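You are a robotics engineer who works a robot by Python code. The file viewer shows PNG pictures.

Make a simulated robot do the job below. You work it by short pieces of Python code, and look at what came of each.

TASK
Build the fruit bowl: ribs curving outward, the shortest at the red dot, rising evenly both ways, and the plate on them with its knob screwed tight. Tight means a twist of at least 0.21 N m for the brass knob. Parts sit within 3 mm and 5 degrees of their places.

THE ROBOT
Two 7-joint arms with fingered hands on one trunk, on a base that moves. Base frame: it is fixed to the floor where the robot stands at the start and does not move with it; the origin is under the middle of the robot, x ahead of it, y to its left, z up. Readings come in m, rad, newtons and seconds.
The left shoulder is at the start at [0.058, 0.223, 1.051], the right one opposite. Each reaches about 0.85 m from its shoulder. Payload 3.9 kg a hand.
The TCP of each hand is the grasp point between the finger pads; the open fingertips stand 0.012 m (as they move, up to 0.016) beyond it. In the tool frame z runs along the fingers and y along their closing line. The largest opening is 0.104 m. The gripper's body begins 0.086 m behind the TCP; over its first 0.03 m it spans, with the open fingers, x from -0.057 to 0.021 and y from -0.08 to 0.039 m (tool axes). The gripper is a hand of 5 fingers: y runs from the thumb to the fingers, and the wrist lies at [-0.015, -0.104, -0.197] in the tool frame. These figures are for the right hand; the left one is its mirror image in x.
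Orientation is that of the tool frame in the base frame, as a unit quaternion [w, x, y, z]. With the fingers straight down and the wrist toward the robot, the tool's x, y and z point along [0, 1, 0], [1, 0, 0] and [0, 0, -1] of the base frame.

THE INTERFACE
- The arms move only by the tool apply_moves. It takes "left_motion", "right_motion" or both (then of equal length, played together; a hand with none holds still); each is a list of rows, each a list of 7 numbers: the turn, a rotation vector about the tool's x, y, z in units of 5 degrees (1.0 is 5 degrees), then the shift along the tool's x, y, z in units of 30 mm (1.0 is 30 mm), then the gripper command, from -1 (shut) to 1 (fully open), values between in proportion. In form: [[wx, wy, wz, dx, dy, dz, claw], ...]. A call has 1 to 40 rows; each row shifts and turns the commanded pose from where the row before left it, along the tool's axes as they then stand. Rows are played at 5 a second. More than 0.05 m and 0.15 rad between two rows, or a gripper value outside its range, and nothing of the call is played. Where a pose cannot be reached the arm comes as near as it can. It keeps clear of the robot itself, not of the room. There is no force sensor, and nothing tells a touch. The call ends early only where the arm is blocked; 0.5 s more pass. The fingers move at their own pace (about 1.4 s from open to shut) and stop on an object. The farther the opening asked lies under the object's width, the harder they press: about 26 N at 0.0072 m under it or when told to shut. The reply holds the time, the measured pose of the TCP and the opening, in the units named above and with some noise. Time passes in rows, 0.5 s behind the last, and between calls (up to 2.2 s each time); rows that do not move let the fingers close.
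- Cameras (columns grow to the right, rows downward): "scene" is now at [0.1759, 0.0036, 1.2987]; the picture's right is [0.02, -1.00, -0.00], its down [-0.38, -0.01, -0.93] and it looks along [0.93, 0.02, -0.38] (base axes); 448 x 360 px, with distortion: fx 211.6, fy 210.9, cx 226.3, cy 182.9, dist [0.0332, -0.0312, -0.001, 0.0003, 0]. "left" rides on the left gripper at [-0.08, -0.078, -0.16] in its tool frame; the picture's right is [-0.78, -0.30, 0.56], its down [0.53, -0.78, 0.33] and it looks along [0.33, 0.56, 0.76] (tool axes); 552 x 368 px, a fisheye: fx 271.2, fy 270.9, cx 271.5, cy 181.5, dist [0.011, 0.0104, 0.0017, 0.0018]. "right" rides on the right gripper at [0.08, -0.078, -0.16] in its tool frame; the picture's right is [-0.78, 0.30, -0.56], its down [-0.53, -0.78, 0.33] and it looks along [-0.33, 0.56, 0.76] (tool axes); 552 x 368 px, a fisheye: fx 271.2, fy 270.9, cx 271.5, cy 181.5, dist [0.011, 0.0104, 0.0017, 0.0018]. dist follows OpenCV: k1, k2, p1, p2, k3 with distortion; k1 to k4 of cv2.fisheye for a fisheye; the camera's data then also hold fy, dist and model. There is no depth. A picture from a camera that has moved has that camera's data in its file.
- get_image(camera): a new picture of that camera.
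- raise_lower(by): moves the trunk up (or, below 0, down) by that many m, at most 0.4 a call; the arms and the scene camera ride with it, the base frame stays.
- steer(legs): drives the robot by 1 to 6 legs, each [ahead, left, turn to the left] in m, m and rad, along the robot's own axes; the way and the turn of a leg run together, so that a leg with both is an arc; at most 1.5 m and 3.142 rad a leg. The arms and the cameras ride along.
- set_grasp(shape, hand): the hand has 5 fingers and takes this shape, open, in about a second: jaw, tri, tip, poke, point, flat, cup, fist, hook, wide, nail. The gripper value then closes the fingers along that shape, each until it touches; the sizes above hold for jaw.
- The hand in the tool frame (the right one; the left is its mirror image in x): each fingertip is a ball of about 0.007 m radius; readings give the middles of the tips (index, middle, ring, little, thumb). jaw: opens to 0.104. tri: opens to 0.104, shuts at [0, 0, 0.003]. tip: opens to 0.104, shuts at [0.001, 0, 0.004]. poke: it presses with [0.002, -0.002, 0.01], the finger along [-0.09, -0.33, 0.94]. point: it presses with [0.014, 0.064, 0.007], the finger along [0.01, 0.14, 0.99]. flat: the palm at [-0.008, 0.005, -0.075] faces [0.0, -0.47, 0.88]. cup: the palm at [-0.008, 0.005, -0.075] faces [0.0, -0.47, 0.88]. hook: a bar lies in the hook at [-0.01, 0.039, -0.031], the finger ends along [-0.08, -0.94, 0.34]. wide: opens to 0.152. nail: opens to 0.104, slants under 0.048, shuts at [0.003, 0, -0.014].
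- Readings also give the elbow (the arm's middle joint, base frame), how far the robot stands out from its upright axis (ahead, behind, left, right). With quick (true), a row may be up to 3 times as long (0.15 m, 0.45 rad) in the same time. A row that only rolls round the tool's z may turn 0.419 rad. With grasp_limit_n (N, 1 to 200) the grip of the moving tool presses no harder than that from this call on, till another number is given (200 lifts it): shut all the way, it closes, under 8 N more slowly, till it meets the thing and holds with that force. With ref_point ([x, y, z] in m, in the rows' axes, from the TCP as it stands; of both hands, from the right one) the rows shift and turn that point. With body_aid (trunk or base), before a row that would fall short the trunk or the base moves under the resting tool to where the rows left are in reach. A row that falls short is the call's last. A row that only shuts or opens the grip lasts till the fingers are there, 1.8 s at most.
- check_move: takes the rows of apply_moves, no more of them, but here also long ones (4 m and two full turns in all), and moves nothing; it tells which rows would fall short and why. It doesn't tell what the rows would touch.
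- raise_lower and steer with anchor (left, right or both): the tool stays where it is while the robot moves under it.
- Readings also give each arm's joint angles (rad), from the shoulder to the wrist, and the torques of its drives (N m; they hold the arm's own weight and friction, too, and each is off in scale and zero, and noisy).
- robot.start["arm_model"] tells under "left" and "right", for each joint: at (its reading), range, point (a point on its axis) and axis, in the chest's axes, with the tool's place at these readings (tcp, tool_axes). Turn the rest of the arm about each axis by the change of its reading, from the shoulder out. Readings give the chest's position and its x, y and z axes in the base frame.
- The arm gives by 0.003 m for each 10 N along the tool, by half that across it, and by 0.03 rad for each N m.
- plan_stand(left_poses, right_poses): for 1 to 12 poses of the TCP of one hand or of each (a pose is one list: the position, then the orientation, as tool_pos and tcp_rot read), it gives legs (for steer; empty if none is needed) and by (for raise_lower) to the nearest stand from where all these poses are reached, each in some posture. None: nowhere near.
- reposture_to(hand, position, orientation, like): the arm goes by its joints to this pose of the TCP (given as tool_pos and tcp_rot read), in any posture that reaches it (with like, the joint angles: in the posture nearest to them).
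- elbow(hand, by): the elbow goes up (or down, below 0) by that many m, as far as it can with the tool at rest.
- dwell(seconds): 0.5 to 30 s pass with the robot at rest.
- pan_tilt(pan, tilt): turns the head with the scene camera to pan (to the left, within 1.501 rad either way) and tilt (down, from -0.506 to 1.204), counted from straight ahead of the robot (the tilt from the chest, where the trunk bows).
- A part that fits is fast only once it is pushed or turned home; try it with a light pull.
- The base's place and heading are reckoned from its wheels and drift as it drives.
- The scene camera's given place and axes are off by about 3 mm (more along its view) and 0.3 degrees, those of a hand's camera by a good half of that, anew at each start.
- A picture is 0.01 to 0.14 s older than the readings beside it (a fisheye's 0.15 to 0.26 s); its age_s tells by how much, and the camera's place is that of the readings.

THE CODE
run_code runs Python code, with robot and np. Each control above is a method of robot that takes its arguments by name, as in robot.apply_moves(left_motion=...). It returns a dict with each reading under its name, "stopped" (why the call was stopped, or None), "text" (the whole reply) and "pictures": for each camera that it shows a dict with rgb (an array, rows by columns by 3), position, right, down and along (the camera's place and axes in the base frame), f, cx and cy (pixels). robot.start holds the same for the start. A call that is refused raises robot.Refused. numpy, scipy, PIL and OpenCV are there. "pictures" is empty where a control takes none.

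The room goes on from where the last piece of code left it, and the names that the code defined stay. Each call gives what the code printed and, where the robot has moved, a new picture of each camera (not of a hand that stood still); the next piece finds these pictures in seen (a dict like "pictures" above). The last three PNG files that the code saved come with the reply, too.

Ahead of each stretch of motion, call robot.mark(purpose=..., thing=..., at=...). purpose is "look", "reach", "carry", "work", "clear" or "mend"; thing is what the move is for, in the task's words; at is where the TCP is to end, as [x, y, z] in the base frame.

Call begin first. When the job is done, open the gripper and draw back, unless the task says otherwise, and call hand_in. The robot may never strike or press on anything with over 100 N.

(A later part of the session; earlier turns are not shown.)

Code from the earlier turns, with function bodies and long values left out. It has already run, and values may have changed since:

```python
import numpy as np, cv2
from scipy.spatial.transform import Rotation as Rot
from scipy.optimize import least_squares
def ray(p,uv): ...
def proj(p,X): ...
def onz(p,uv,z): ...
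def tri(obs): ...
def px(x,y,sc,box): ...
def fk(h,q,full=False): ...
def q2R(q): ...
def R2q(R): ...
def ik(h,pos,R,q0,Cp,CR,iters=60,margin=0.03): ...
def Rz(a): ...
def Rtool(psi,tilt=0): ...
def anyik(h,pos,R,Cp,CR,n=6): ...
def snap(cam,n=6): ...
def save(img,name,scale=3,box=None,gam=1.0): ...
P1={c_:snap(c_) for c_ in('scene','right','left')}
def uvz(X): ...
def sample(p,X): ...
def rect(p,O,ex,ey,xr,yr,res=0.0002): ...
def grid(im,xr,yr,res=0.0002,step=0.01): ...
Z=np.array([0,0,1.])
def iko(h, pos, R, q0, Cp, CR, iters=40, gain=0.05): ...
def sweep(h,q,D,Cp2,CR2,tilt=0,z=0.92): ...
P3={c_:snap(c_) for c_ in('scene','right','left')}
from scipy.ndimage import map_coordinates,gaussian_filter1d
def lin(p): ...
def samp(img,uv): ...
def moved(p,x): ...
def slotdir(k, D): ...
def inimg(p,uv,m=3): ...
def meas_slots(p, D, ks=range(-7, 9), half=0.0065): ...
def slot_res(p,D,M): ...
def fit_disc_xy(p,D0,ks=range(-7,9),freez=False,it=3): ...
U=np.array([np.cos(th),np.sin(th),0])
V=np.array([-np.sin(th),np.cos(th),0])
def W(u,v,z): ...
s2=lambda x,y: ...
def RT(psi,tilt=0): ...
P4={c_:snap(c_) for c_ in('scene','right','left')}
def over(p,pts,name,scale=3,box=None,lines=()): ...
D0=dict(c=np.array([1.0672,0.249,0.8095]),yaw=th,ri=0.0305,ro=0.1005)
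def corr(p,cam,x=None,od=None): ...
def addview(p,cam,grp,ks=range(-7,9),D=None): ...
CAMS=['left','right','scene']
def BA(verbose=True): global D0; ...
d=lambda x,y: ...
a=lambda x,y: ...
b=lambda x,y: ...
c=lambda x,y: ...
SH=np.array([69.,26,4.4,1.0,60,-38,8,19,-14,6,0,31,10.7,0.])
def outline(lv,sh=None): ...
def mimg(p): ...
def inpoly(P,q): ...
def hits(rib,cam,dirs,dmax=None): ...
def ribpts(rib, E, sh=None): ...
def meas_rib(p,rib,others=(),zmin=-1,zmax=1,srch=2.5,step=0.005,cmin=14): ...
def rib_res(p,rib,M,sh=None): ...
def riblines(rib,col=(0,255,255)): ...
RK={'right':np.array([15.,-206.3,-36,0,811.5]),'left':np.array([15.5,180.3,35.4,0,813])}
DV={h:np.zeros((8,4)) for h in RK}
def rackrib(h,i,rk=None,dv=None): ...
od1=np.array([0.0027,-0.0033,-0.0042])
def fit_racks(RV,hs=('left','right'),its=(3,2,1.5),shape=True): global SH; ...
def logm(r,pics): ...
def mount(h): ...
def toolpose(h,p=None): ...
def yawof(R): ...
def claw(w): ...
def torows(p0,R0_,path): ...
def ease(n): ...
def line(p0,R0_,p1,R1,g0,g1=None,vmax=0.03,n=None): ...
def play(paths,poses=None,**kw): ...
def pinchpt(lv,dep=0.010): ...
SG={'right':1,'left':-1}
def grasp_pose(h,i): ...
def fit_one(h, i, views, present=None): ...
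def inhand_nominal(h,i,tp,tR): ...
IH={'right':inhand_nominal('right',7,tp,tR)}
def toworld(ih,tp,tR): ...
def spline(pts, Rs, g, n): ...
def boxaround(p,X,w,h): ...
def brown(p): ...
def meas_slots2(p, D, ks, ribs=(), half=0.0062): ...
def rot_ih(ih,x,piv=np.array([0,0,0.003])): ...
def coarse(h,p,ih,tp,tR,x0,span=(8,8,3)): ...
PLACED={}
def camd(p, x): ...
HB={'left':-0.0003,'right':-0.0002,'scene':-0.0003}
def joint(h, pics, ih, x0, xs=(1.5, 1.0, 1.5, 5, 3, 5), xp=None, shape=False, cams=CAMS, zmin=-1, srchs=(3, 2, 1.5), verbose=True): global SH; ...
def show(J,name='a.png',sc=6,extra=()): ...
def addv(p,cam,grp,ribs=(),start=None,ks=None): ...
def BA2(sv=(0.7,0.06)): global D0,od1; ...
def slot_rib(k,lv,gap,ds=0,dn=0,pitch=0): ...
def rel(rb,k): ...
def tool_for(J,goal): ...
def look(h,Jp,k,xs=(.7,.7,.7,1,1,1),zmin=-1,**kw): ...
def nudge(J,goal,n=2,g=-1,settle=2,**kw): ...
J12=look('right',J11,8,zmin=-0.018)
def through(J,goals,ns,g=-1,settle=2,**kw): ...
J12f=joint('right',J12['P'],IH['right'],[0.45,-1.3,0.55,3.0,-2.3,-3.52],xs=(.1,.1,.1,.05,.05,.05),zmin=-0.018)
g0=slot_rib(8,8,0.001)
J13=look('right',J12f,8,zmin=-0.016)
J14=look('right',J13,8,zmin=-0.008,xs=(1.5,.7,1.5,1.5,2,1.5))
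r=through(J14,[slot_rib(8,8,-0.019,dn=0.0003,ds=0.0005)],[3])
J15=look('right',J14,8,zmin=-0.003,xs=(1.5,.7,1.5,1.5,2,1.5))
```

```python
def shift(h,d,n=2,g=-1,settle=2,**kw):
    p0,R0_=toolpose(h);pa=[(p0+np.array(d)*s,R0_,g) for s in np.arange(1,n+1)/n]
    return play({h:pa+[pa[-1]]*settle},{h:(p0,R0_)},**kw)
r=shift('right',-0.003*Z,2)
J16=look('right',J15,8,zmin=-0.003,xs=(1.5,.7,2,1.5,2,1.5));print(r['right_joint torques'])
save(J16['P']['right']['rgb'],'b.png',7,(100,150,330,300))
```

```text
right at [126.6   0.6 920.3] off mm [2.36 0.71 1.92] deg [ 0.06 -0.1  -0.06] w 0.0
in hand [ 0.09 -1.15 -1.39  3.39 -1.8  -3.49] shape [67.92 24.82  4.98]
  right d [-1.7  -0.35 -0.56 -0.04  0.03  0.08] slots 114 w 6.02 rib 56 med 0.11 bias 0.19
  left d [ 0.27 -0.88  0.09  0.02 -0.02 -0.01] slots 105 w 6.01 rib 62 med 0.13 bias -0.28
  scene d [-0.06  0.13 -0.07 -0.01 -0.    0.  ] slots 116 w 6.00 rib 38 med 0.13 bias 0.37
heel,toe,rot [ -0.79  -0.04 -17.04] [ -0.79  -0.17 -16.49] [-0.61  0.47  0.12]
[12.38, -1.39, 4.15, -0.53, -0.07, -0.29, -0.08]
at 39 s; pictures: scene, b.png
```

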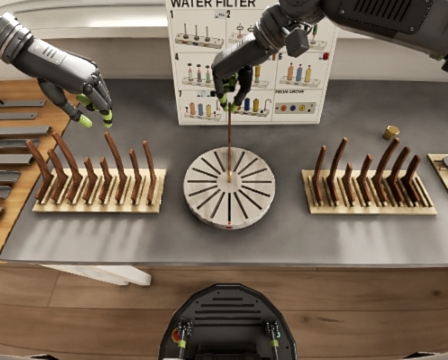

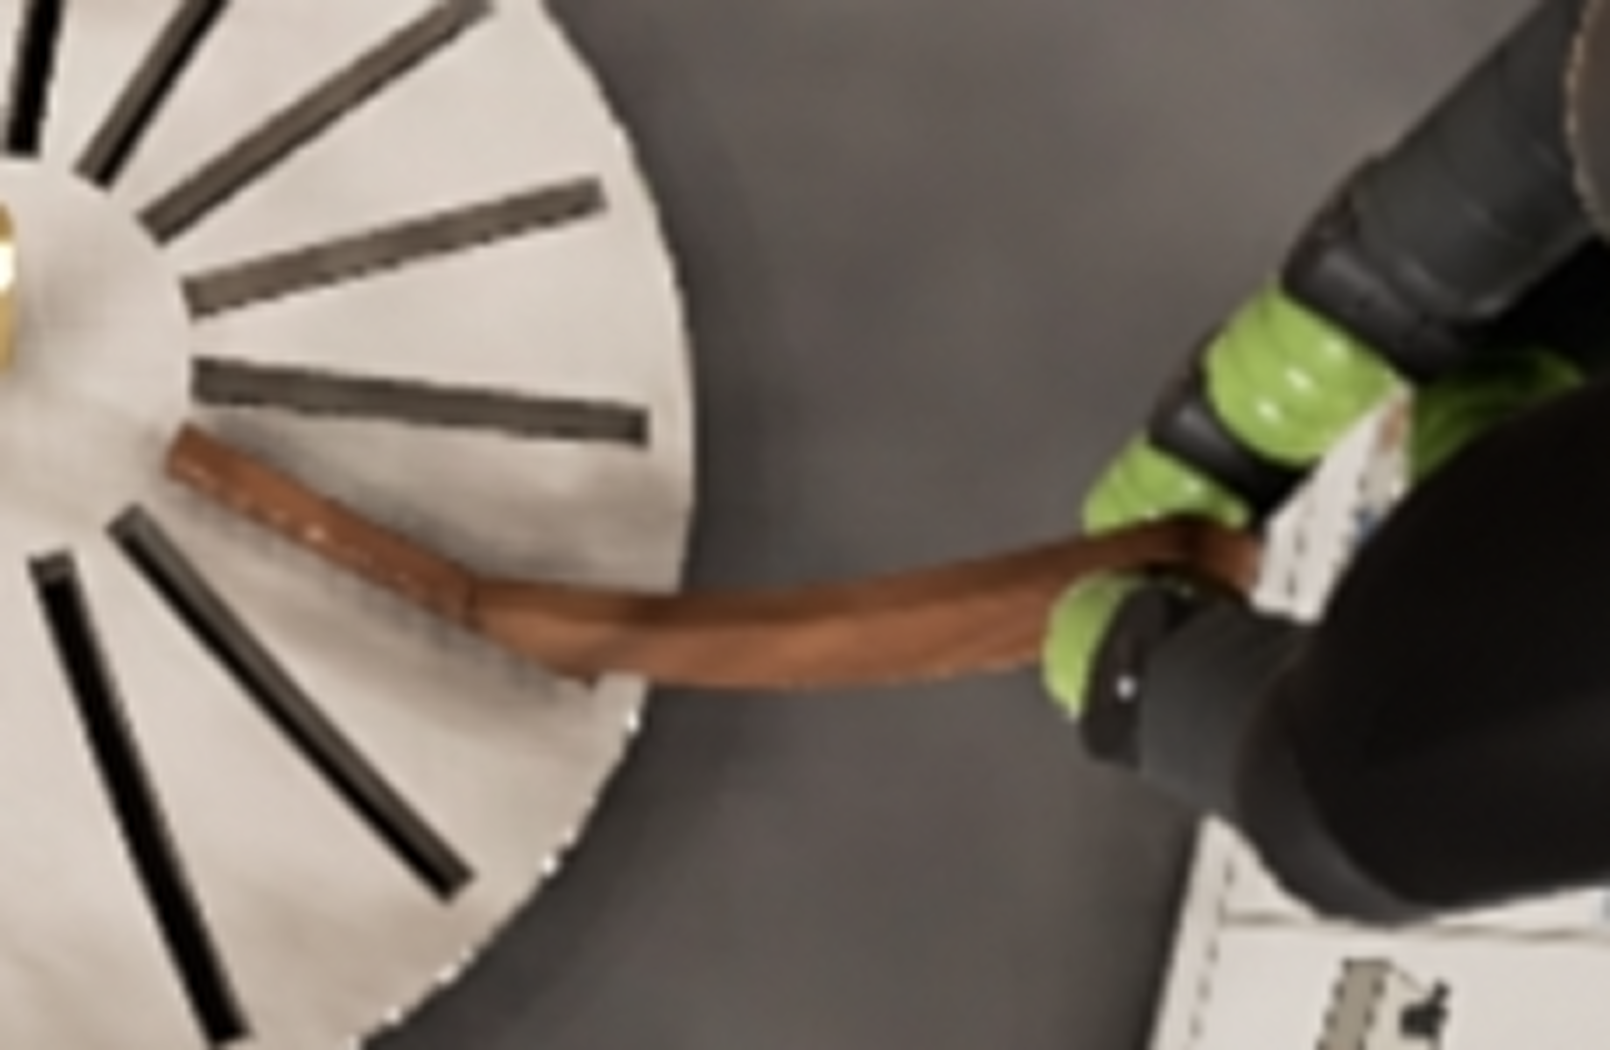

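```python
from scipy.spatial import cKDTree
DEPTH=0.017
def meas_rim(p,D,Rr,ribs=()):
    G=np.asarray(p['rgb'],float).mean(2);B=brown(p);out=[];cam=p['position']
    t=np.linspace(-0.005,0.005,41)
    for an in np.radians(np.arange(0,360,7.5)+3.75)+D['yaw']:
        e=np.array([np.cos(an),np.sin(an),0]);n=np.array([-e[1],e[0],0])
        if (cam-D['c'])@e>Rr-0.003:continue
        X=D['c']+(Rr+t)[None,:,None]*e+np.array([-0.002,0,0.002])[:,None,None]*n
        uv=proj(p,X.reshape(-1,3)).reshape(3,41,2)
        if not inimg(p,uv).all():continue
        if ribs:
            d=X[::2,::10].reshape(-1,3)-cam;l=np.linalg.norm(d,axis=1);d=d/l[:,None]
            if any(hits(rb,cam,d).any() for rb in ribs):continue
        pr=samp(G,uv).mean(0);hi_,lo_=pr[:5].mean(),pr[-5:].mean()
        if hi_<100 or lo_>0.75*hi_ or lo_<0.2*hi_:continue
        g=np.clip(-np.gradient(pr),0,None);g=np.clip(g-0.35*g.max(),0,None)
        out.append(proj(p,D['c']+(Rr+(g*t).sum()/g.sum())*e))
    return np.array(out).reshape(-1,2)
def rim_res(p,D,M): return np.linalg.norm(onz(p,M,D['c'][2]).reshape(-1,3)-D['c'],axis=1)
for Jx in(J12,J14,J16):
    for c_,p in Jx['cams'].items():
        M=meas_rim(p,D0,0.110,[Jx['rib']]);x=rim_res(p,D0,M)*1e3;print(c_,len(M),np.median(x).round(2),x.std().round(2),end=' | ')
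    print()
def ribcloud(rb,step=0.004):
    P,t=outline(rb['lv']);q=[]
    for i in range(len(P)):
        A,B=P[i],P[(i+1)%len(P)];m=max(1,int(np.ceil(np.linalg.norm(B-A)/step)));q+=[A+(B-A)*f for f in np.arange(m)/m]
    q=np.array(q);return rb['p']+np.c_[q[:,0],np.zeros(len(q)),q[:,1]]@rb['R'].T
INRACK={'right':set(range(7)),'left':set(range(8))}
def obstacles(skip=()):
    c_=[ribcloud(rackrib(h,i)) for h in INRACK for i in INRACK[h] if (h,i) not in skip]+[ribcloud(rb) for k,rb in PLACED.items() if k not in skip]
    c_.append(D0['c']+np.arange(0,0.05,0.004)[:,None]*Z)
    c_.append([W(0.235+0.155*s,v,0.78+0.24*s) for s in np.linspace(0,1,25) for v in np.arange(-0.28,0.18,0.012)])
    return np.concatenate(c_)
def handcloud(h,w):
    o=max(w+0.002,0)/2;S_=[]
    ch=[[(0,-0.010-o,0.003,.009),(0,-0.019-o,-0.017,.011),(0,-0.028-.7*o,-0.04,.013),(0,-0.035-.3*o,-0.075,.02)],
        [(0,0.006+o,0.003,.008),(0.002,0.016+o,-0.017,.009),(0.004,0.025+.7*o,-0.04,.01),(0.008,0.028,-0.085,.013)],
        [(-0.009,0.0,-0.047,.009),(-0.009,0.02,-0.04,.01),(-0.025,0.02,-0.046,.01),(-0.045,0.015,-0.055,.01),(-0.04,-0.01,-0.062,.01)],
        [(-0.02,0.01,-0.11,.035),(-0.015,-0.045,-0.135,.045),(-0.015,-0.104,-0.197,.06)],[(0.0,-0.1,-0.19,.02),(0.08,-0.078,-0.165,.03)]]
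    for c_ in ch:
        c_=np.array(c_)
        for i in range(len(c_)-1):S_+=[c_[i]+(c_[i+1]-c_[i])*f for f in(0,.33,.67)]
        S_.append(c_[-1])
    S_=np.array(S_);S_[:,0]*=SG[h];return S_
def bodycloud(h,w,ih=None):
    S_=handcloud(h,w)
    if ih is not None: q=ribcloud(ih);S_=np.r_[S_,np.c_[q,np.full(len(q),0.0025)]]
    return S_
def clearance(path,body,obs):
    T=cKDTree(obs);return np.array([(T.query(p+body[:,:3]@R.T)[0]-body[:,3]-0.0025).min() for p,R,g in path])
def plan(p0,R0_,p1,R1,dpsi,body,obs,up0,up1,g0,g1=None,bow=0,margin=0.012,vmax=0.036,yawspan=(0,1)):
    # rise, cross over whatever stands in the way while turning, sink; corners rounded
    g1=g0 if g1 is None else g1;N=50;s=np.linspace(0,1,N+1)
    rv=Rot.from_matrix((Rz(dpsi)@R0_).T@R1).as_rotvec()
    Rof=lambda a:Rz(dpsi*a)@R0_@Rot.from_rotvec(rv*a).as_matrix()
    af=np.clip((s-yawspan[0])/(yawspan[1]-yawspan[0]),0,1)
    xy=(p0+(p1-p0)*s[:,None]+np.sin(np.pi*s)[:,None]*bow*U)[:,:2];zr=np.zeros(N+1)
    for i in range(N+1):
        q=body[:,:3]@Rof(af[i]).T;d=np.linalg.norm((q[:,None,:2]+xy[i])-obs[None,:,:2],axis=2)-body[:,3,None]-0.0025
        m=margin*min(1,0.5+6*min(s[i],1-s[i]))
        zr[i]=np.where(d<m,obs[None,:,2]+margin+body[:,3,None]-q[:,2,None],0).max()
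    zr[0]=p0[2]+up0;zr[-1]=p1[2]+up1
    z=zr.copy()
    for i in range(N+1):
        for j in range(i+2,N+1):z[i:j+1]=np.maximum(z[i:j+1],np.linspace(zr[i],zr[j],j-i+1))
    K=np.c_[np.r_[[p0[:2]],xy,[p1[:2]]],np.r_[p0[2],z,p1[2]],np.r_[0,af,1]]
    ang=abs(np.radians(dpsi))+np.linalg.norm(rv)
    def arc(K):
        d=np.diff(K,axis=0);return np.r_[0,np.cumsum(np.maximum(np.linalg.norm(d[:,:3],axis=1)/vmax,abs(d[:,3])*ang/0.135)+1e-9)]
    t=arc(K);tt=np.linspace(0,t[-1],400);K=np.stack([np.interp(tt,t,K[:,i]) for i in range(4)],1)
    sg=0.4/tt[1];pad=int(4*sg)+1
    Kp=np.r_[2*K[0]-K[pad:0:-1],K,2*K[-1]-K[-2:-pad-2:-1]];K=gaussian_filter1d(Kp,sg,axis=0)[pad:-pad]
    t=arc(K);ra=2.5;n=int(np.ceil(t[-1]+ra));x=np.arange(1,n+1)-.5
    v=np.minimum(1,np.minimum(x+.2,n-x+.2)/ra);tq=np.cumsum(v)/v.sum()*t[-1]
    Q=np.stack([np.interp(tq,t,K[:,i]) for i in range(4)],1)
    return [(q[:3],Rof(q[3]),g0+(g1-g0)*np.clip((x_/t[-1]-0.3)/0.4,0,1)) for q,x_ in zip(Q,tq)]
def dense(path):
    out=[]
    for (p,R,g),(q,Q,_) in zip(path[:-1],path[1:]):
        rv=Rot.from_matrix(Q@R.T).as_rotvec();out+=[(p+(q-p)*f,Rot.from_rotvec(rv*f).as_matrix()@R,g) for f in(0,.25,.5,.75)]
    return out+[path[-1]]
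```

```text
right 40 107.55 0.34 | left 20 108.45 0.42 | scene 30 107.72 0.47 | 
right 40 107.46 0.35 | left 21 108.51 0.39 | scene 29 107.8 0.45 | 
right 39 107.45 0.32 | left 21 108.48 0.4 | scene 30 107.7 0.48 |
at 39 s; pictures: none, as the robot has not moved
```

```python
def reg(p,cam,ribs=()):
    b0=corr(p,cam);brown(b0);mimg(b0);d=np.zeros(6)
    for it in range(2):
        M=meas_slots2(camd(b0,d),D0,[k for k in range(-7,9) if k not in PLACED],list(ribs)+list(PLACED.values()))
        dist=np.linalg.norm(b0['position']-D0['c']);ob=abs(b0['position'][2]-D0['c'][2])/dist
        if len(M)<8:break
        d=least_squares(lambda d:np.r_[slot_res(camd(b0,d),dict(D0,ri=D0['ri']-HB[cam],ro=D0['ro']+HB[cam]),M)/(0.25*dist/b0['f']/ob),d/[1.5,1.5,0.7,0.12,0.12,0.15]],d,loss='soft_l1').x
    return camd(b0,d)
C3r,C3l,C3s,C4r=reg(P3['right'],'right'),reg(P3['left'],'left'),reg(P3['scene'],'scene'),reg(P4['right'],'right')
DV['right'][:]=0;DV['left'][:]=0
RV=[corr(P1['right'],'right',None,od1),C3r,C3l,C3s,C4r,J16['cams']['left']]
SHk=SH.copy();MM=fit_racks(RV,its=(3,1.5),shape=False);SH=SHk;print(DV)
```

```text
1504 0.13090616651972622 [ 67.9  24.8   5.   -2.1  84.9 -72.   23.3  18.9  -3.3  -5.2  -0.6  24.7  10.9   2.5] {'left': array([ 16.7164, 182.2651,  36.0852,  -0.2982, 811.2098]), 'right': array([  16.9164, -205.0466,  -36.0956,   -0.7675,  811.0007])}
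1486 0.1269679295163446 [ 67.9  24.8   5.   -2.1  84.9 -72.   23.3  18.9  -3.3  -5.2  -0.6  24.7  10.9   2.5] {'left': array([ 17.0037, 182.407 ,  36.0605,  -0.1608, 811.6301]), 'right': array([  17.1571, -204.3647,  -36.1427,   -0.8157,  811.0903])}
[[ 0.2423  0.95    0.092 ]
 [ 1.0864  0.1835  0.0803]
 [ 0.9996 -0.5305 -0.0667]
 [ 0.9276  0.0195  0.0328]
 [-0.2554  0.5899  0.1146]
 [-0.3335 -0.7376 -0.0219]]
{'right': array([[-2.4455,  0.4373, -1.1923, -0.0053],
       [-1.4171, -0.5613,  0.0851, -0.4532],
       [-0.3874, -0.1668,  0.0043, -0.1994],
       [-0.236 ,  0.0115, -0.1692, -0.2203],
       [ 0.1899,  0.1405, -0.1171, -0.1143],
       [ 0.7517, -0.003 ,  0.0449, -0.331 ],
       [ 1.116 ,  0.1941, -0.4196, -0.18  ],
       [ 1.3402, -0.1521,  0.0011, -0.1771]]), 'left': array([[-0.2627,  0.126 , -0.0334,  0.0423],
       [-0.3375, -0.0015,  0.0284,  0.0941],
       [-0.2509, -0.0886,  0.0808,  0.0573],
       [ 0.0506, -0.052 ,  0.1339,  0.3435],
       [ 0.025 , -0.2022,  0.1591, -0.1925],
       [ 0.4368,  0.1412,  0.0978,  0.065 ],
       [ 0.3918,  0.0755, -0.3778, -0.11  ],
       [-0.0234, -0.0118,  0.001 ,  0.0244]])}
at 39 s; pictures: none, as the robot has not moved
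```

```python
RK['right']=np.array([15.65,-204.45,-36.12,-0.17,811.2]);RK['left']=np.array([17.0,182.4,36.06,-0.17,811.5]);DV['right'][:]=0;DV['left'][:]=0
def aim(h,i,pic):
    # pinch pose for rib i from this hand's own picture
    p=corr(pic,h);mimg(p);x=np.zeros(3)
    oth=[rackrib(h,j) for j in INRACK[h] if 0<abs(j-i)<=3]
    for srch in(3.5,2,1.5):
        M=meas_rib(p,rackrib(h,i,dv=np.r_[x[:2],0,x[2]]),oth,zmin=-0.002,srch=srch)
        s=least_squares(lambda x:np.r_[rib_res(p,rackrib(h,i,dv=np.r_[x[:2],0,x[2]]),M)/0.35,x/[2,2,0.3]],x,loss='soft_l1');x=s.x
    rb=rackrib(h,i,dv=np.r_[x[:2],0,x[2]]);R=RT(SG[h]*90+RK[h][3])
    print('aim',h,i,np.round(x,2),len(M),'med %.2f'%(np.median(abs(s.fun))*0.35))
    gp=rb['p']+rb['R']@pinchpt(rb['lv'])-R@[0,-0.001,0.003]
    return gp,R,dict(lv=rb['lv'],p=R.T@(rb['p']-gp)-[0,-0.001,0],R=R.T@rackrib(h,i)['R'])
def grasp_path(h,p0,R0_,gp,gR,w0):
    return line(p0,R0_,gp,gR,claw(w0),claw(0.016),n=4)+[(gp,gR,claw(0.016))]+[(gp,gR,-1.0)]*4
def leave_path(h,p0,R0_,p1,R1,dpsi,unpress=0.002,wrel=0.012,whov=0.02,bow=0):
    q=p0+unpress*Z
    pa=[(q,R0_,claw(wrel))]*3
    return pa+plan(q,R0_,p1,R1,dpsi,bodycloud(h,whov),obstacles(),0.03,0.003,claw(wrel),claw(whov),bow=bow)
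def hover(h,i):
    gp,gR=grasp_pose(h,i);return gp+0.035*Z,gR
PLACED[8]=slot_rib(8,8,-DEPTH)
gp,gR,IH['left']=aim('left',2,J16['P']['left']);print(uvz(gp),IH['left']['p'])
pl,Rl=toolpose('left');pr,Rr=toolpose('right')
paL=grasp_path('left',pl,Rl,gp,gR,0.022)
paR=leave_path('right',pr,Rr,*hover('right',1),90-yawof(Rr),unpress=0.003)
print(len(paL),len(paR),np.round(clearance(paR,bodycloud('right',0.016),obstacles())*1e3))
robot.mark(purpose="reach",thing="second-tallest rib",at=gp.tolist())
r=play({'left':paL,'right':paR+[paR[-1]]*2},grasp_limit_n=15)
print(r['left_fingertips'],r['left_elbow'],r['right_joint angles'])
P17={c_:snap(c_,3) for c_ in CAMS}
over(corr(P17['left'],'left'),[],'a.png',7,(220,150,450,300),riblines(rackrib('left',2)));
p=corr(P17['right'],'right');over(p,[],'b.png',7,boxaround(p,PLACED[8]['p'],200,150),riblines(PLACED[8]));
```

```text
aim left 2 [-0.48 -0.26 -0.1 ] 60 med 0.08
[0.0443 0.2533 0.9058] [-0.0276  0.0002  0.0943]
9 14 [ 5.  5.  5.  5.  8. 19. 45. 72. 84. 62. 42. 21. 16. 17.]
left at [ 42.7 250.1 905.2] off mm [-1.64 -3.25 -0.51] deg [-0.06 -0.18  0.12] w 0.0031
right at [  40.6 -240.5  929.1] off mm [-0.45  0.12 -0.42] deg [-0.08  0.08  0.36] w 0.0189
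[[-0.0005, 0.0073, 0.0033], [0.009, -0.0034, -0.0596], [0.0249, -0.0051, -0.0663], [0.0373, -0.0045, -0.0695], [-0.0002, -0.0078, 0.0026]] [1.012, 0.7495, 0.9529] [2.079, 1.096, -1.791, 1.726, 2.272, -1.265, -1.014]
at 43 s; pictures: scene, right, left, a.png, b.png
```

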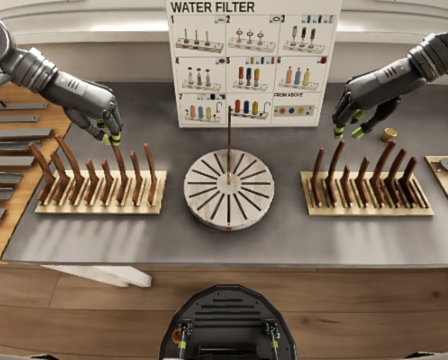

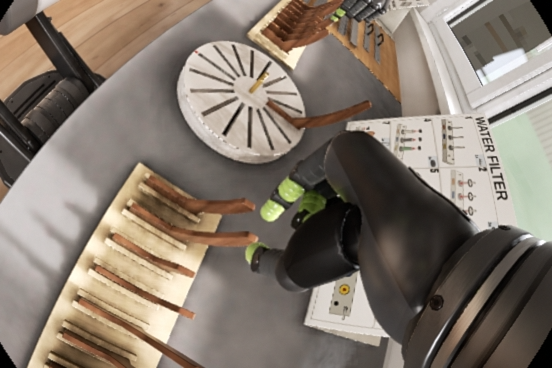

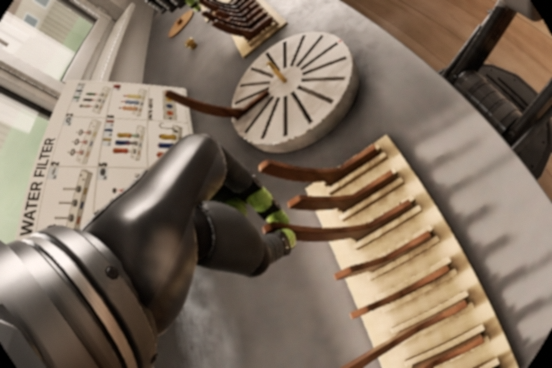

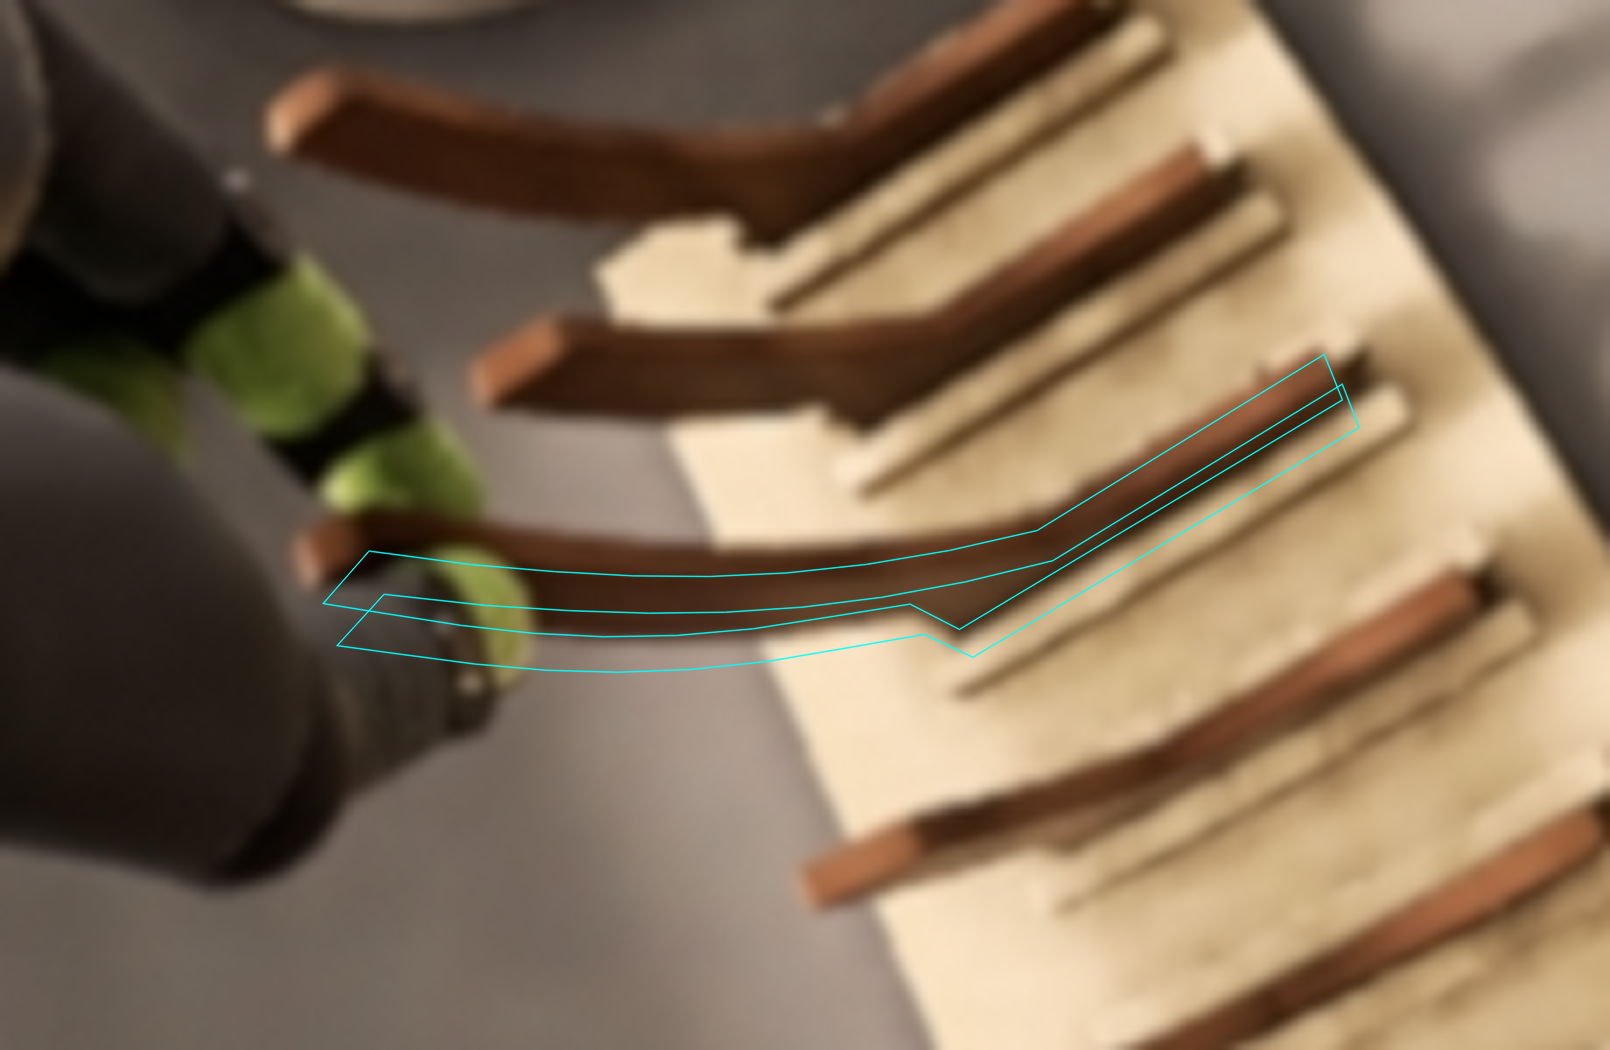

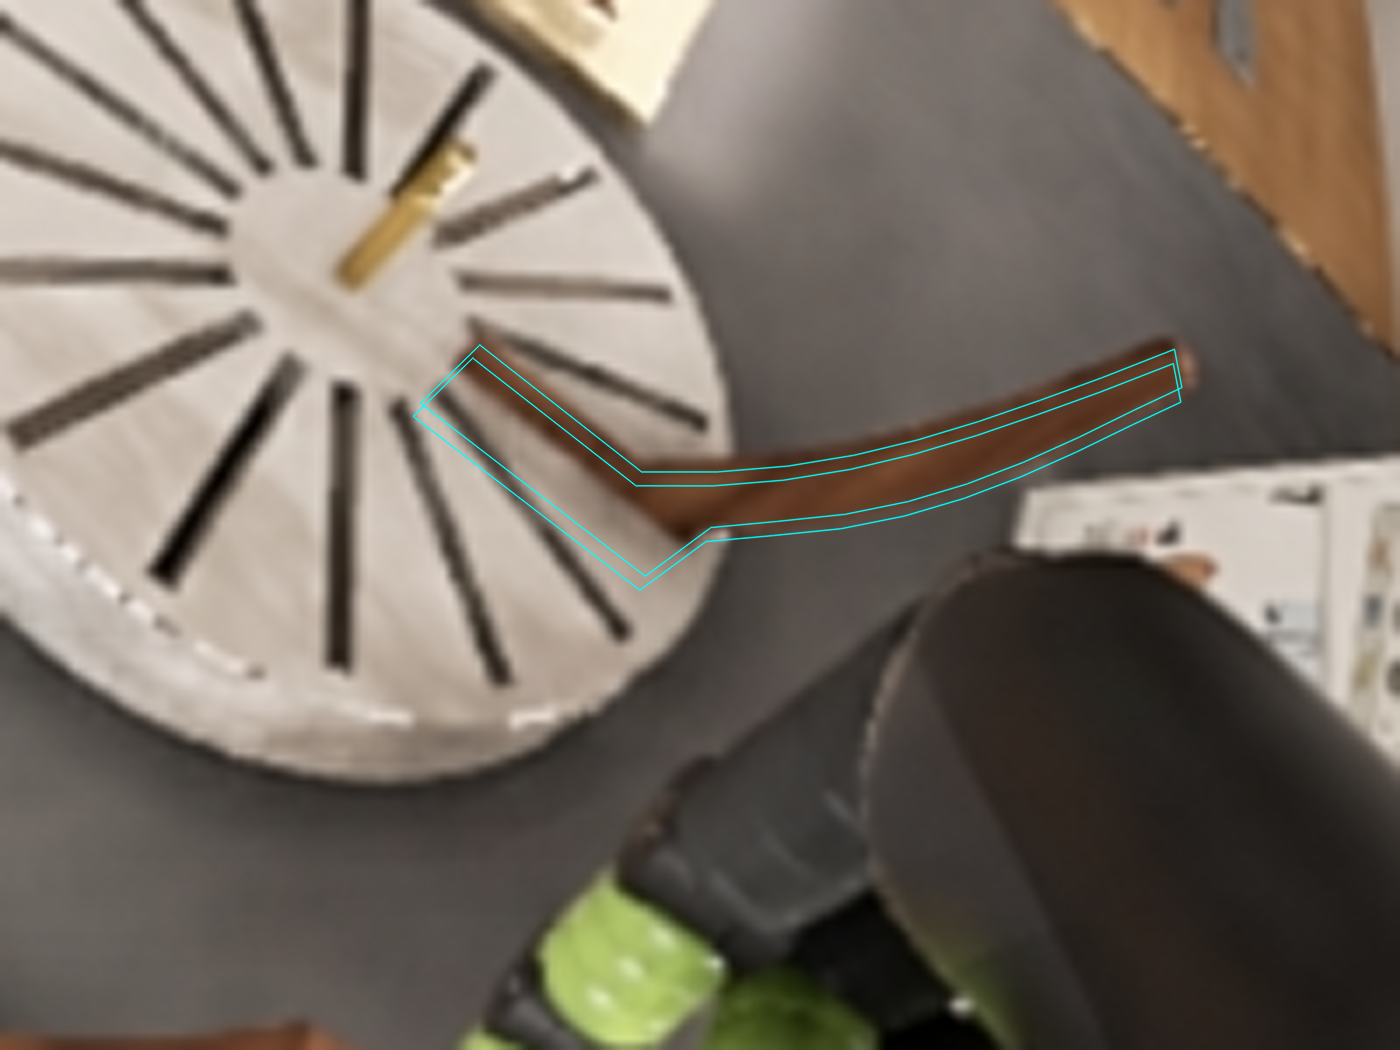

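```python
RIM={'right':0.1075,'left':0.1082,'scene':0.1077}
def joint(h,pics,ih,x0,xs=(1.5,1.0,1.5,5,3,5),xp=None,cams=CAMS,zmin=-1,srchs=(3,2,1.5),verbose=True,kskip=None,cd0=None):
    cams=[h]+[c_ for c_ in cams if c_!=h];base={c_:corr(pics[c_],c_) for c_ in cams};tp,tR=toolpose(h,pics[h])
    for c_ in cams: mimg(base[c_]);brown(base[c_])
    x=np.array(x0,float);xp=np.array(x0 if xp is None else xp,float);cd={c_:np.zeros(6) if cd0 is None else cd0[c_] for c_ in cams}
    def world(x,d):
        Q=Rot.from_rotvec(np.radians(d[3:])).as_matrix();return toworld(rot_ih(ih,x),D0['c']+Q@(tp-D0['c'])+d[:3]*1e-3,Q@tR)
    ks=[k for k in range(-7,9) if k not in PLACED and k!=kskip];zt=pinchpt(ih['lv'])[2]-0.014;PL=list(PLACED.values())
    for srch in srchs:
        rb=world(x,cd[h]);MS={};MR={};MI={};MP={}
        for c_ in cams:
            p=camd(base[c_],cd[c_])
            MS[c_]=meas_slots2(p,D0,ks,[rb]+PL,half=0.0062 if srch<3 else 0.0075)
            MR[c_]=meas_rib(p,rb,PL,zmin=zmin,zmax=zt,srch=srch,step=0.004)
            MI[c_]=meas_rim(p,D0,RIM[c_],[rb]+PL)
            MP[c_]=[(o,meas_rib(p,o,[rb]+[q for q in PL if q is not o],zmin=-0.004,zmax=0.02,srch=srch,step=0.009)) for o in PL]
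            MP[c_]=[(ribpts(o,M[:,:3]),M) for o,M in MP[c_] if len(M)]
            MP[c_]=(np.concatenate([m[0] for m in MP[c_]]),np.concatenate([m[1] for m in MP[c_]])) if MP[c_] else None
        def f(y):
            x=y[:6];d={c_:y[6+9*i:12+9*i] for i,c_ in enumerate(cams)};rb=world(x,d[h]);R_=[]
            for i,c_ in enumerate(cams):
                p=camd(base[c_],d[c_]);dist=np.linalg.norm(p['position']-D0['c']);ob=abs(p['position'][2]-D0['c'][2])/dist;u_=dist/p['f']/ob
                if len(MS[c_]):R_.append(slot_res(p,dict(D0,ri=D0['ri']-HB[c_],ro=D0['ro']+HB[c_]),MS[c_])/(0.25*u_))
                if len(MR[c_]):R_.append((rib_res(p,rb,MR[c_])+y[12+9*i])/(0.3 if c_==h else 0.45))
                if len(MI[c_]):R_.append((rim_res(p,D0,MI[c_])-RIM[c_]-y[13+9*i]*1e-3)/(0.6*u_))
                if MP[c_]:R_.append((((proj(p,MP[c_][0]).reshape(-1,2)-MP[c_][1][:,3:5])*MP[c_][1][:,5:7]).sum(1)+y[14+9*i])/0.55)
            n1=sum(len(r_) for r_ in R_)
            R_+=[d[c_]/[1.5,1.5,0.7,0.12,0.12,0.15] for c_ in cams]+[(x-xp)/xs,y[12::9]/0.2,y[13::9]/0.4,y[14::9]/0.2]
            r_=np.concatenate(R_);r_[:n1]=np.sign(r_[:n1])*np.sqrt(2*np.log1p(0.5*r_[:n1]**2))
            return r_
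        y0=np.r_[x,np.concatenate([np.r_[cd[c_],0,0,0] for c_ in cams])]
        s=least_squares(f,y0,max_nfev=12);y=s.x;x=y[:6];cd={c_:y[6+9*i:12+9*i] for i,c_ in enumerate(cams)}
    out=dict(x=x,cd=cd,rib=world(x,cd[h]),cams={c_:camd(base[c_],cd[c_]) for c_ in cams},MS=MS,MR=MR,tp=tp,tR=tR,ih=rot_ih(ih,x),h=h,P=pics)
    out['med']={c_:(np.median(abs(rib_res(out['cams'][c_],out['rib'],MR[c_])+y[12+9*i])) if len(MR[c_]) else 9) for i,c_ in enumerate(cams)}
    if verbose:
        print('in hand',np.round(x,2))
        for i,c_ in enumerate(cams):
            print(' ',c_,'d',np.round(np.r_[cd[c_][:3]@np.c_[U,V,Z],cd[c_][3:]],2),'slots',len(MS[c_]),'rim',len(MI[c_]),'placed',len(MP[c_][0]) if MP[c_] else 0,'rib',len(MR[c_]),'med %.2f'%out['med'][c_],'bias %.2f'%y[12+9*i])
    return out
def fit_placed(k,cams,lv=None,held=None):
    lv=abs(k) if lv is None else lv;b0=slot_rib(k,lv,-DEPTH);oth=[o for j,o in PLACED.items() if j!=k]+([held] if held else [])
    def mk(x):
        Q=b0['R']@Rot.from_rotvec(np.radians(x[3:6])).as_matrix()
        piv=np.array([-0.034,0,-0.012]);return dict(lv=lv,p=b0['p']+b0['R']@(piv+x[:3]*1e-3)-Q@piv,R=Q)
    x=np.zeros(6+len(cams))
    for srch in(4,2.5,1.5):
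        Ms=[meas_rib(p,mk(x),oth,zmin=-0.003,srch=srch,step=0.004) for p in cams]
        s=least_squares(lambda x:np.concatenate([(rib_res(p,mk(x),M)+x[6+i])/0.35 for i,(p,M) in enumerate(zip(cams,Ms)) if len(M)]+[x[:6]/[1,0.4,2,2.5,2,0.5],x[6:]/0.2]),x,loss='soft_l1');x=s.x
    print('placed',k,'shift',np.round(x[:3],1),'turn',np.round(x[3:6],1),[len(M) for M in Ms],'med %.2f'%(np.median(abs(s.fun))*0.35))
    return mk(x)
def slot_psi(h,k): # yaw of the hand for slot k with the camera on the inner side
    phi=180-22.5*k if k>0 else -180-22.5*k
    if k==0: phi=180*SG[h]
    return phi+SG[h]*90
def carry_path(h,i,k,p0,R0_,ih,gap,bow=0):
    goal=slot_rib(k,ih['lv'],gap);R1=goal['R']@ih['R'].T;p1=goal['p']-R1@ih['p']
    body=bodycloud(h,0,ih);obs=obstacles([(h,i)])
    pa=plan(p0,R0_,p1,R1,slot_psi(h,k)-SG[h]*90,body,obs,0.03,0.004,-1.0,bow=bow)
    print('carry rows',len(pa),'top',round(max(p[0][2] for p in pa),3),'clear mm',np.round(clearance(dense([(p0,R0_,-1)]+pa),body,obs).min()*1e3,1))
    return pa
PLACED[8]=fit_placed(8,[reg(P17[c_],c_) for c_ in CAMS])
pl,Rl=toolpose('left')
IH['left']['p']=IH['left']['p']+[0.0016,0,0]*np.array(-1)*0
pa=carry_path('left',2,7,pl,Rl,IH['left'],0.022);INRACK['left'].discard(2)
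print(robot.check_move(left_motion=torows(pl,Rl,pa))['text'][:200])
robot.mark(purpose="carry",thing="second-tallest rib",at=pa[-1][0].tolist())
r=play({'left':pa+[pa[-1]]*2})
P={c_:snap(c_,3) for c_ in CAMS};tp,tR=toolpose('left')
x0,sc=coarse('left',corr(P['left'],'left'),IH['left'],tp,tR,[0,0,0,0,0,0]);print(x0,sc)
J=joint('left',P,IH['left'],x0,xs=(2,2,2,5,3,5));print(*rel(J['rib'],7));show(J,sc=4)
```

```text
placed 8 shift [-1.  -0.  -0.4] turn [ 0.1 -0.1  0.1] [79, 80, 80] med 0.11
carry rows 12 top 1.026 clear mm 6.8
every row is in reach
left fingertips at the last pose, as now bent (base frame): [[1.188, 0.258, 0.947], [1.197, 0.27, 1.01], [1.212, 0.273, 1.017], [1.224, 0.276, 1.021], [1.187, 0.273, 0.949]]
left at [114.5  46.9 951. ] off mm [0.72 0.15 0.76] deg [-0.18  0.01 -0.33] w 0.0031
[0.  0.  0.  2.5 1.5 3. ] 0.9629065841419276
in hand [ 0.17  0.04 -2.44  3.44  1.4   3.05]
  left d [ 0.97 -3.04 -0.51 -0.07  0.1   0.02] slots 108 rim 44 placed 11 rib 72 med 0.12 bias 0.09
  right d [-0.11 -0.4   0.02  0.07 -0.02  0.03] slots 98 rim 22 placed 11 rib 82 med 0.15 bias 0.08
  scene d [ 0.1  -0.16 -0.23  0.1  -0.01 -0.05] slots 107 rim 29 placed 11 rib 82 med 0.16 bias 0.02
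[ 3.61  4.89 24.09] [ 3.74  8.9  22.76] [ 3.21 -1.22 -3.36]
at 47 s; pictures: scene, left, a.png
```

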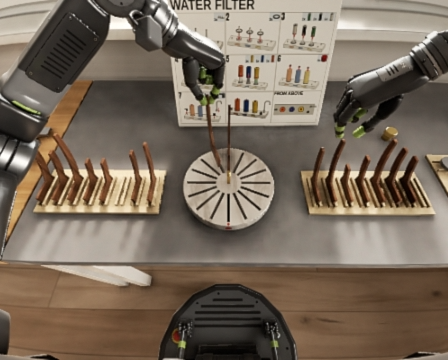

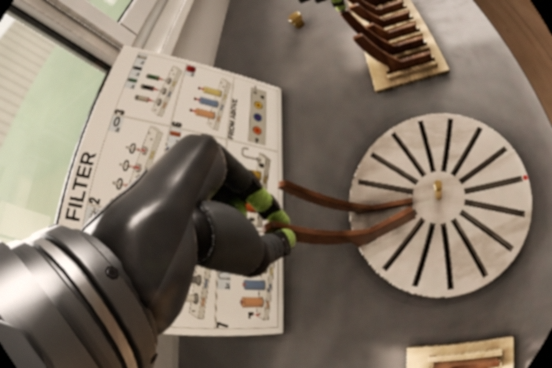

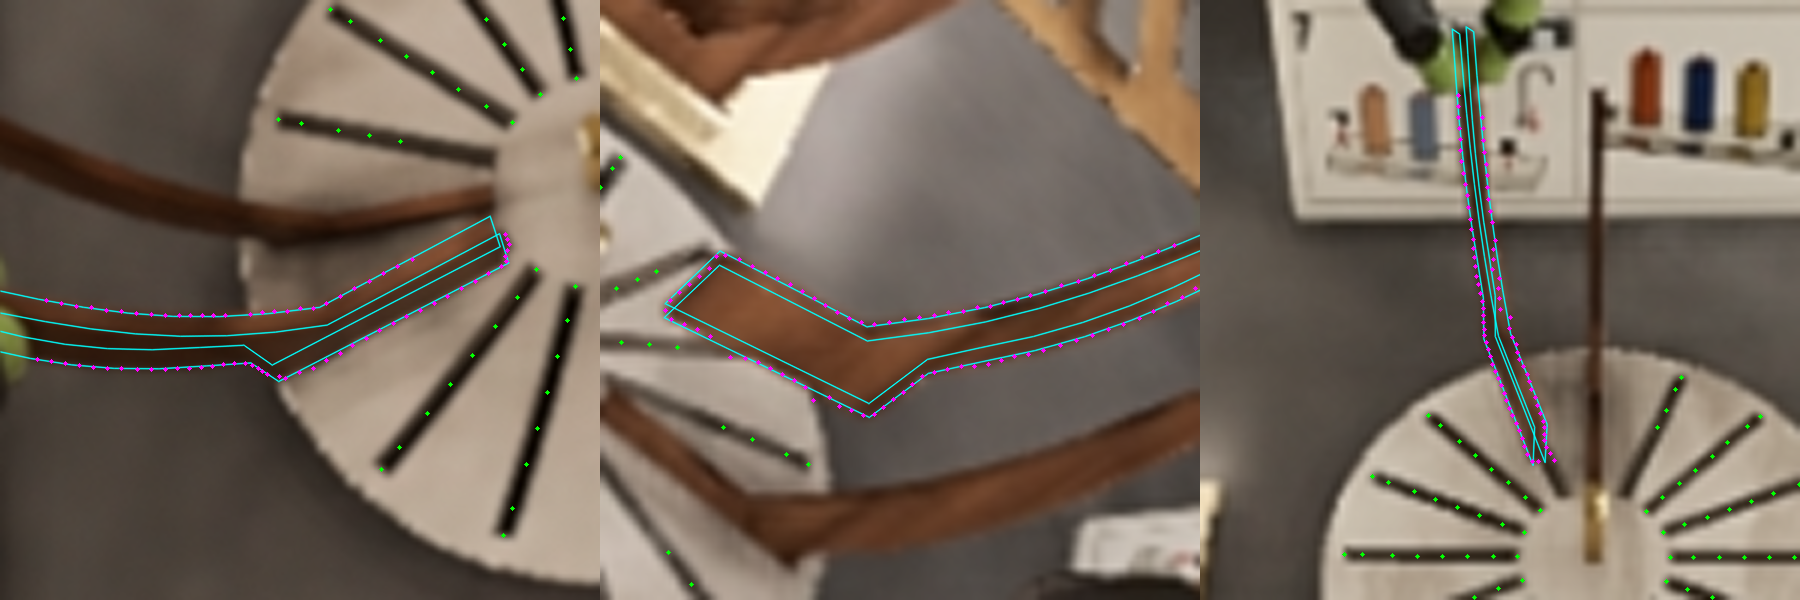

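```python
def look(h,Jp,k,xs=(.5,.5,.5,.7,.7,.7),zmin=-0.018,xp=None,**kw):
    P={c_:snap(c_,3) for c_ in CAMS};J=joint(h,P,IH[h],Jp['x'],xs=xs,xp=xp,zmin=zmin,kskip=k,cd0=Jp['cd'],**kw);print('heel,toe,rot',*rel(J['rib'],k));return J
print(r['left_elbow'],uvz(np.array(r['left_elbow'])),r['left_joint angles'])
Ja=J
r=nudge(Ja,slot_rib(7,7,0.0025),n=4)
J=look('left',Ja,7);show(J,sc=4)
```

```text
[1.0881, 0.6153, 0.9969] [-0.0709  0.36    0.9969] [1.524, 0.475, -0.93, 1.602, 1.48, -1.47, -0.161]
left at [111.4  49.8 929.4] off mm [-1.16  0.22  0.32] deg [0.26 0.09 0.14] w 0.0031
in hand [ 0.4   0.35 -2.59  3.55  1.59  3.14]
  left d [ 0.55 -1.44 -0.43  0.    0.08  0.  ] slots 104 rim 44 placed 11 rib 51 med 0.15 bias 0.07
  right d [-0.02 -0.62  0.24  0.07  0.01 -0.  ] slots 95 rim 23 placed 10 rib 61 med 0.16 bias 0.15
  scene d [-0.01  0.    0.   -0.    0.   -0.  ] slots 102 rim 29 placed 11 rib 60 med 0.15 bias -0.02
heel,toe,rot [-0.09  2.74  3.03] [-0.09  2.7   2.74] [ 0.46 -0.24  0.03]
at 48 s; pictures: scene, left, a.png
```

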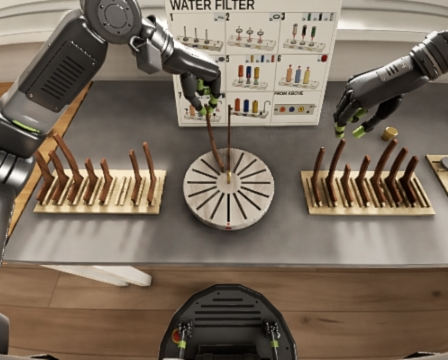

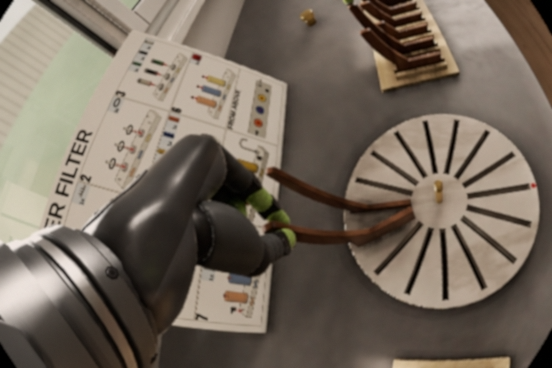

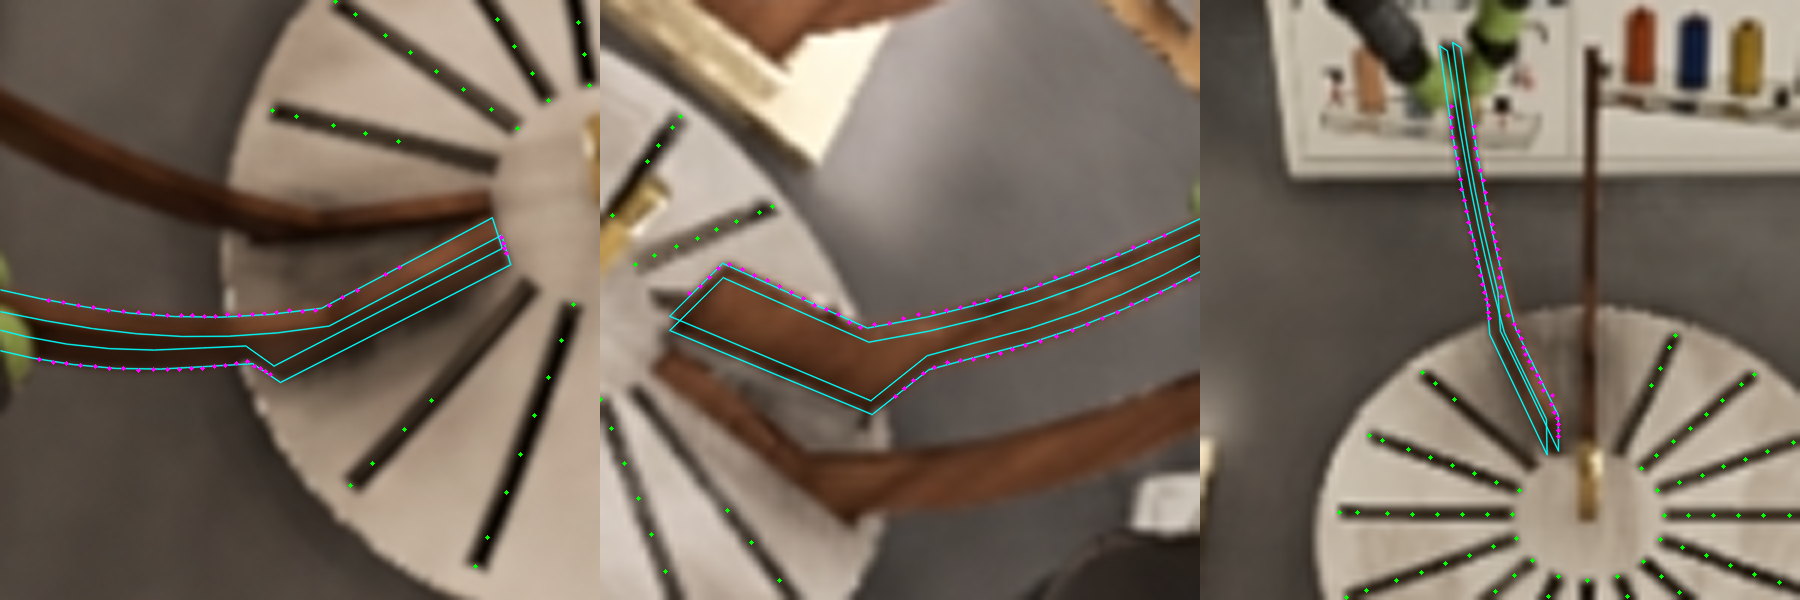

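```python
print(r['left_joint angles'],r['chest position'])
r=robot.dwell(seconds=0.5);print(r['left_joint angles'],r['chest position'])
Jb=J;J=look('left',Jb,7,xp=Ja['x']);print(uvz(J['tp'])-uvz(Jb['tp']))
```

```text
[1.443, 0.525, -0.915, 1.676, 1.442, -1.391, -0.105] [0.6793, 0.3462, 1.0557]
[1.442, 0.525, -0.915, 1.676, 1.442, -1.391, -0.106] [0.6794, 0.3462, 1.0557]
in hand [ 0.33  0.33 -2.51  3.5   1.62  3.29]
  left d [ 0.53 -1.38 -0.3   0.03  0.04 -0.02] slots 104 rim 43 placed 11 rib 52 med 0.16 bias 0.09
  right d [-0.12 -0.72  0.25  0.07  0.    0.  ] slots 99 rim 23 placed 9 rib 61 med 0.16 bias 0.13
  scene d [ 0.06 -0.   -0.05  0.   -0.   -0.02] slots 102 rim 29 placed 11 rib 59 med 0.15 bias -0.02
heel,toe,rot [0.06 2.96 2.79] [0.06 3.13 2.44] [ 0.44 -0.3  -0.14]
[ 0.0001  0.0003 -0.0003]
at 49 s; pictures: scene
```

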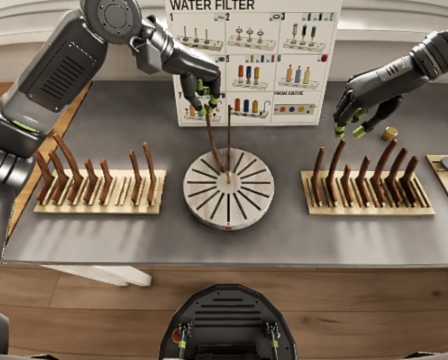

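```python
r=nudge(J,slot_rib(7,7,0.0015),n=2)
J=look('left',J,7,xp=Ja['x']);print(r['left_joint angles'])
```

```text
left at [113.7  49.5 926.8] off mm [ 1.01  1.07 -0.84] deg [ 0.1   0.05 -0.15] w 0.0031
in hand [ 0.39  0.35 -2.68  3.55  1.55  3.43]
  left d [ 0.02 -2.17  0.08 -0.04  0.02 -0.01] slots 104 rim 44 placed 11 rib 50 med 0.14 bias 0.11
  right d [ 0.03 -0.53  0.11  0.08  0.02  0.01] slots 97 rim 23 placed 8 rib 59 med 0.12 bias 0.14
  scene d [ 0.06 -0.03 -0.03 -0.   -0.   -0.02] slots 104 rim 29 placed 11 rib 57 med 0.21 bias -0.02
heel,toe,rot [0.46 0.53 1.28] [0.46 0.85 1.36] [ 0.08  0.07 -0.27]
[1.436, 0.524, -0.913, 1.669, 1.442, -1.384, -0.112]
at 50 s; pictures: scene
```

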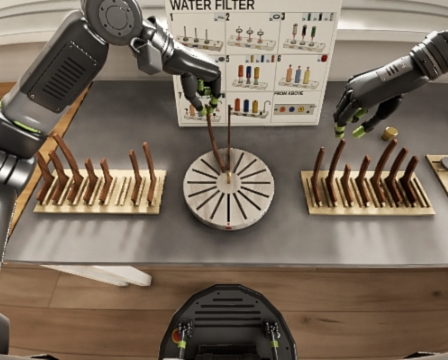

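```python
robot.mark(purpose="work",thing="second-tallest rib into its slot",at=(J['tp']-0.019*Z).tolist())
r=through(J,[slot_rib(7,7,0.001),slot_rib(7,7,-0.004)],[1,3])
J=look('left',J,7,zmin=-0.014,xs=(1,.7,1.5,1.2,2,1.2));print(r['left_joint torques']);show(J,sc=4)
```

```text
left at [111.9  48.  921.8] off mm [-1.34 -0.98  0.29] deg [0.06 0.07 0.21] w 0.0031
in hand [ 0.29  0.28 -2.52  3.74  1.26  3.67]
  left d [ 1.31 -1.88 -0.1  -0.04  0.07 -0.04] slots 104 rim 43 placed 11 rib 44 med 0.14 bias 0.14
  right d [-0.05 -0.54  0.16  0.09 -0.    0.02] slots 96 rim 24 placed 8 rib 59 med 0.11 bias 0.16
  scene d [ 0.08 -0.01 -0.07  0.01 -0.01 -0.03] slots 102 rim 29 placed 11 rib 54 med 0.11 bias 0.00
heel,toe,rot [-1.08 -0.05 -3.97] [-1.08  0.04 -3.54] [ 0.27  0.37 -0.08]
[15.15, 0.06, 6.88, 1.8, 0.12, 0.64, -0.13]
at 51 s; pictures: scene, left, a.png
```

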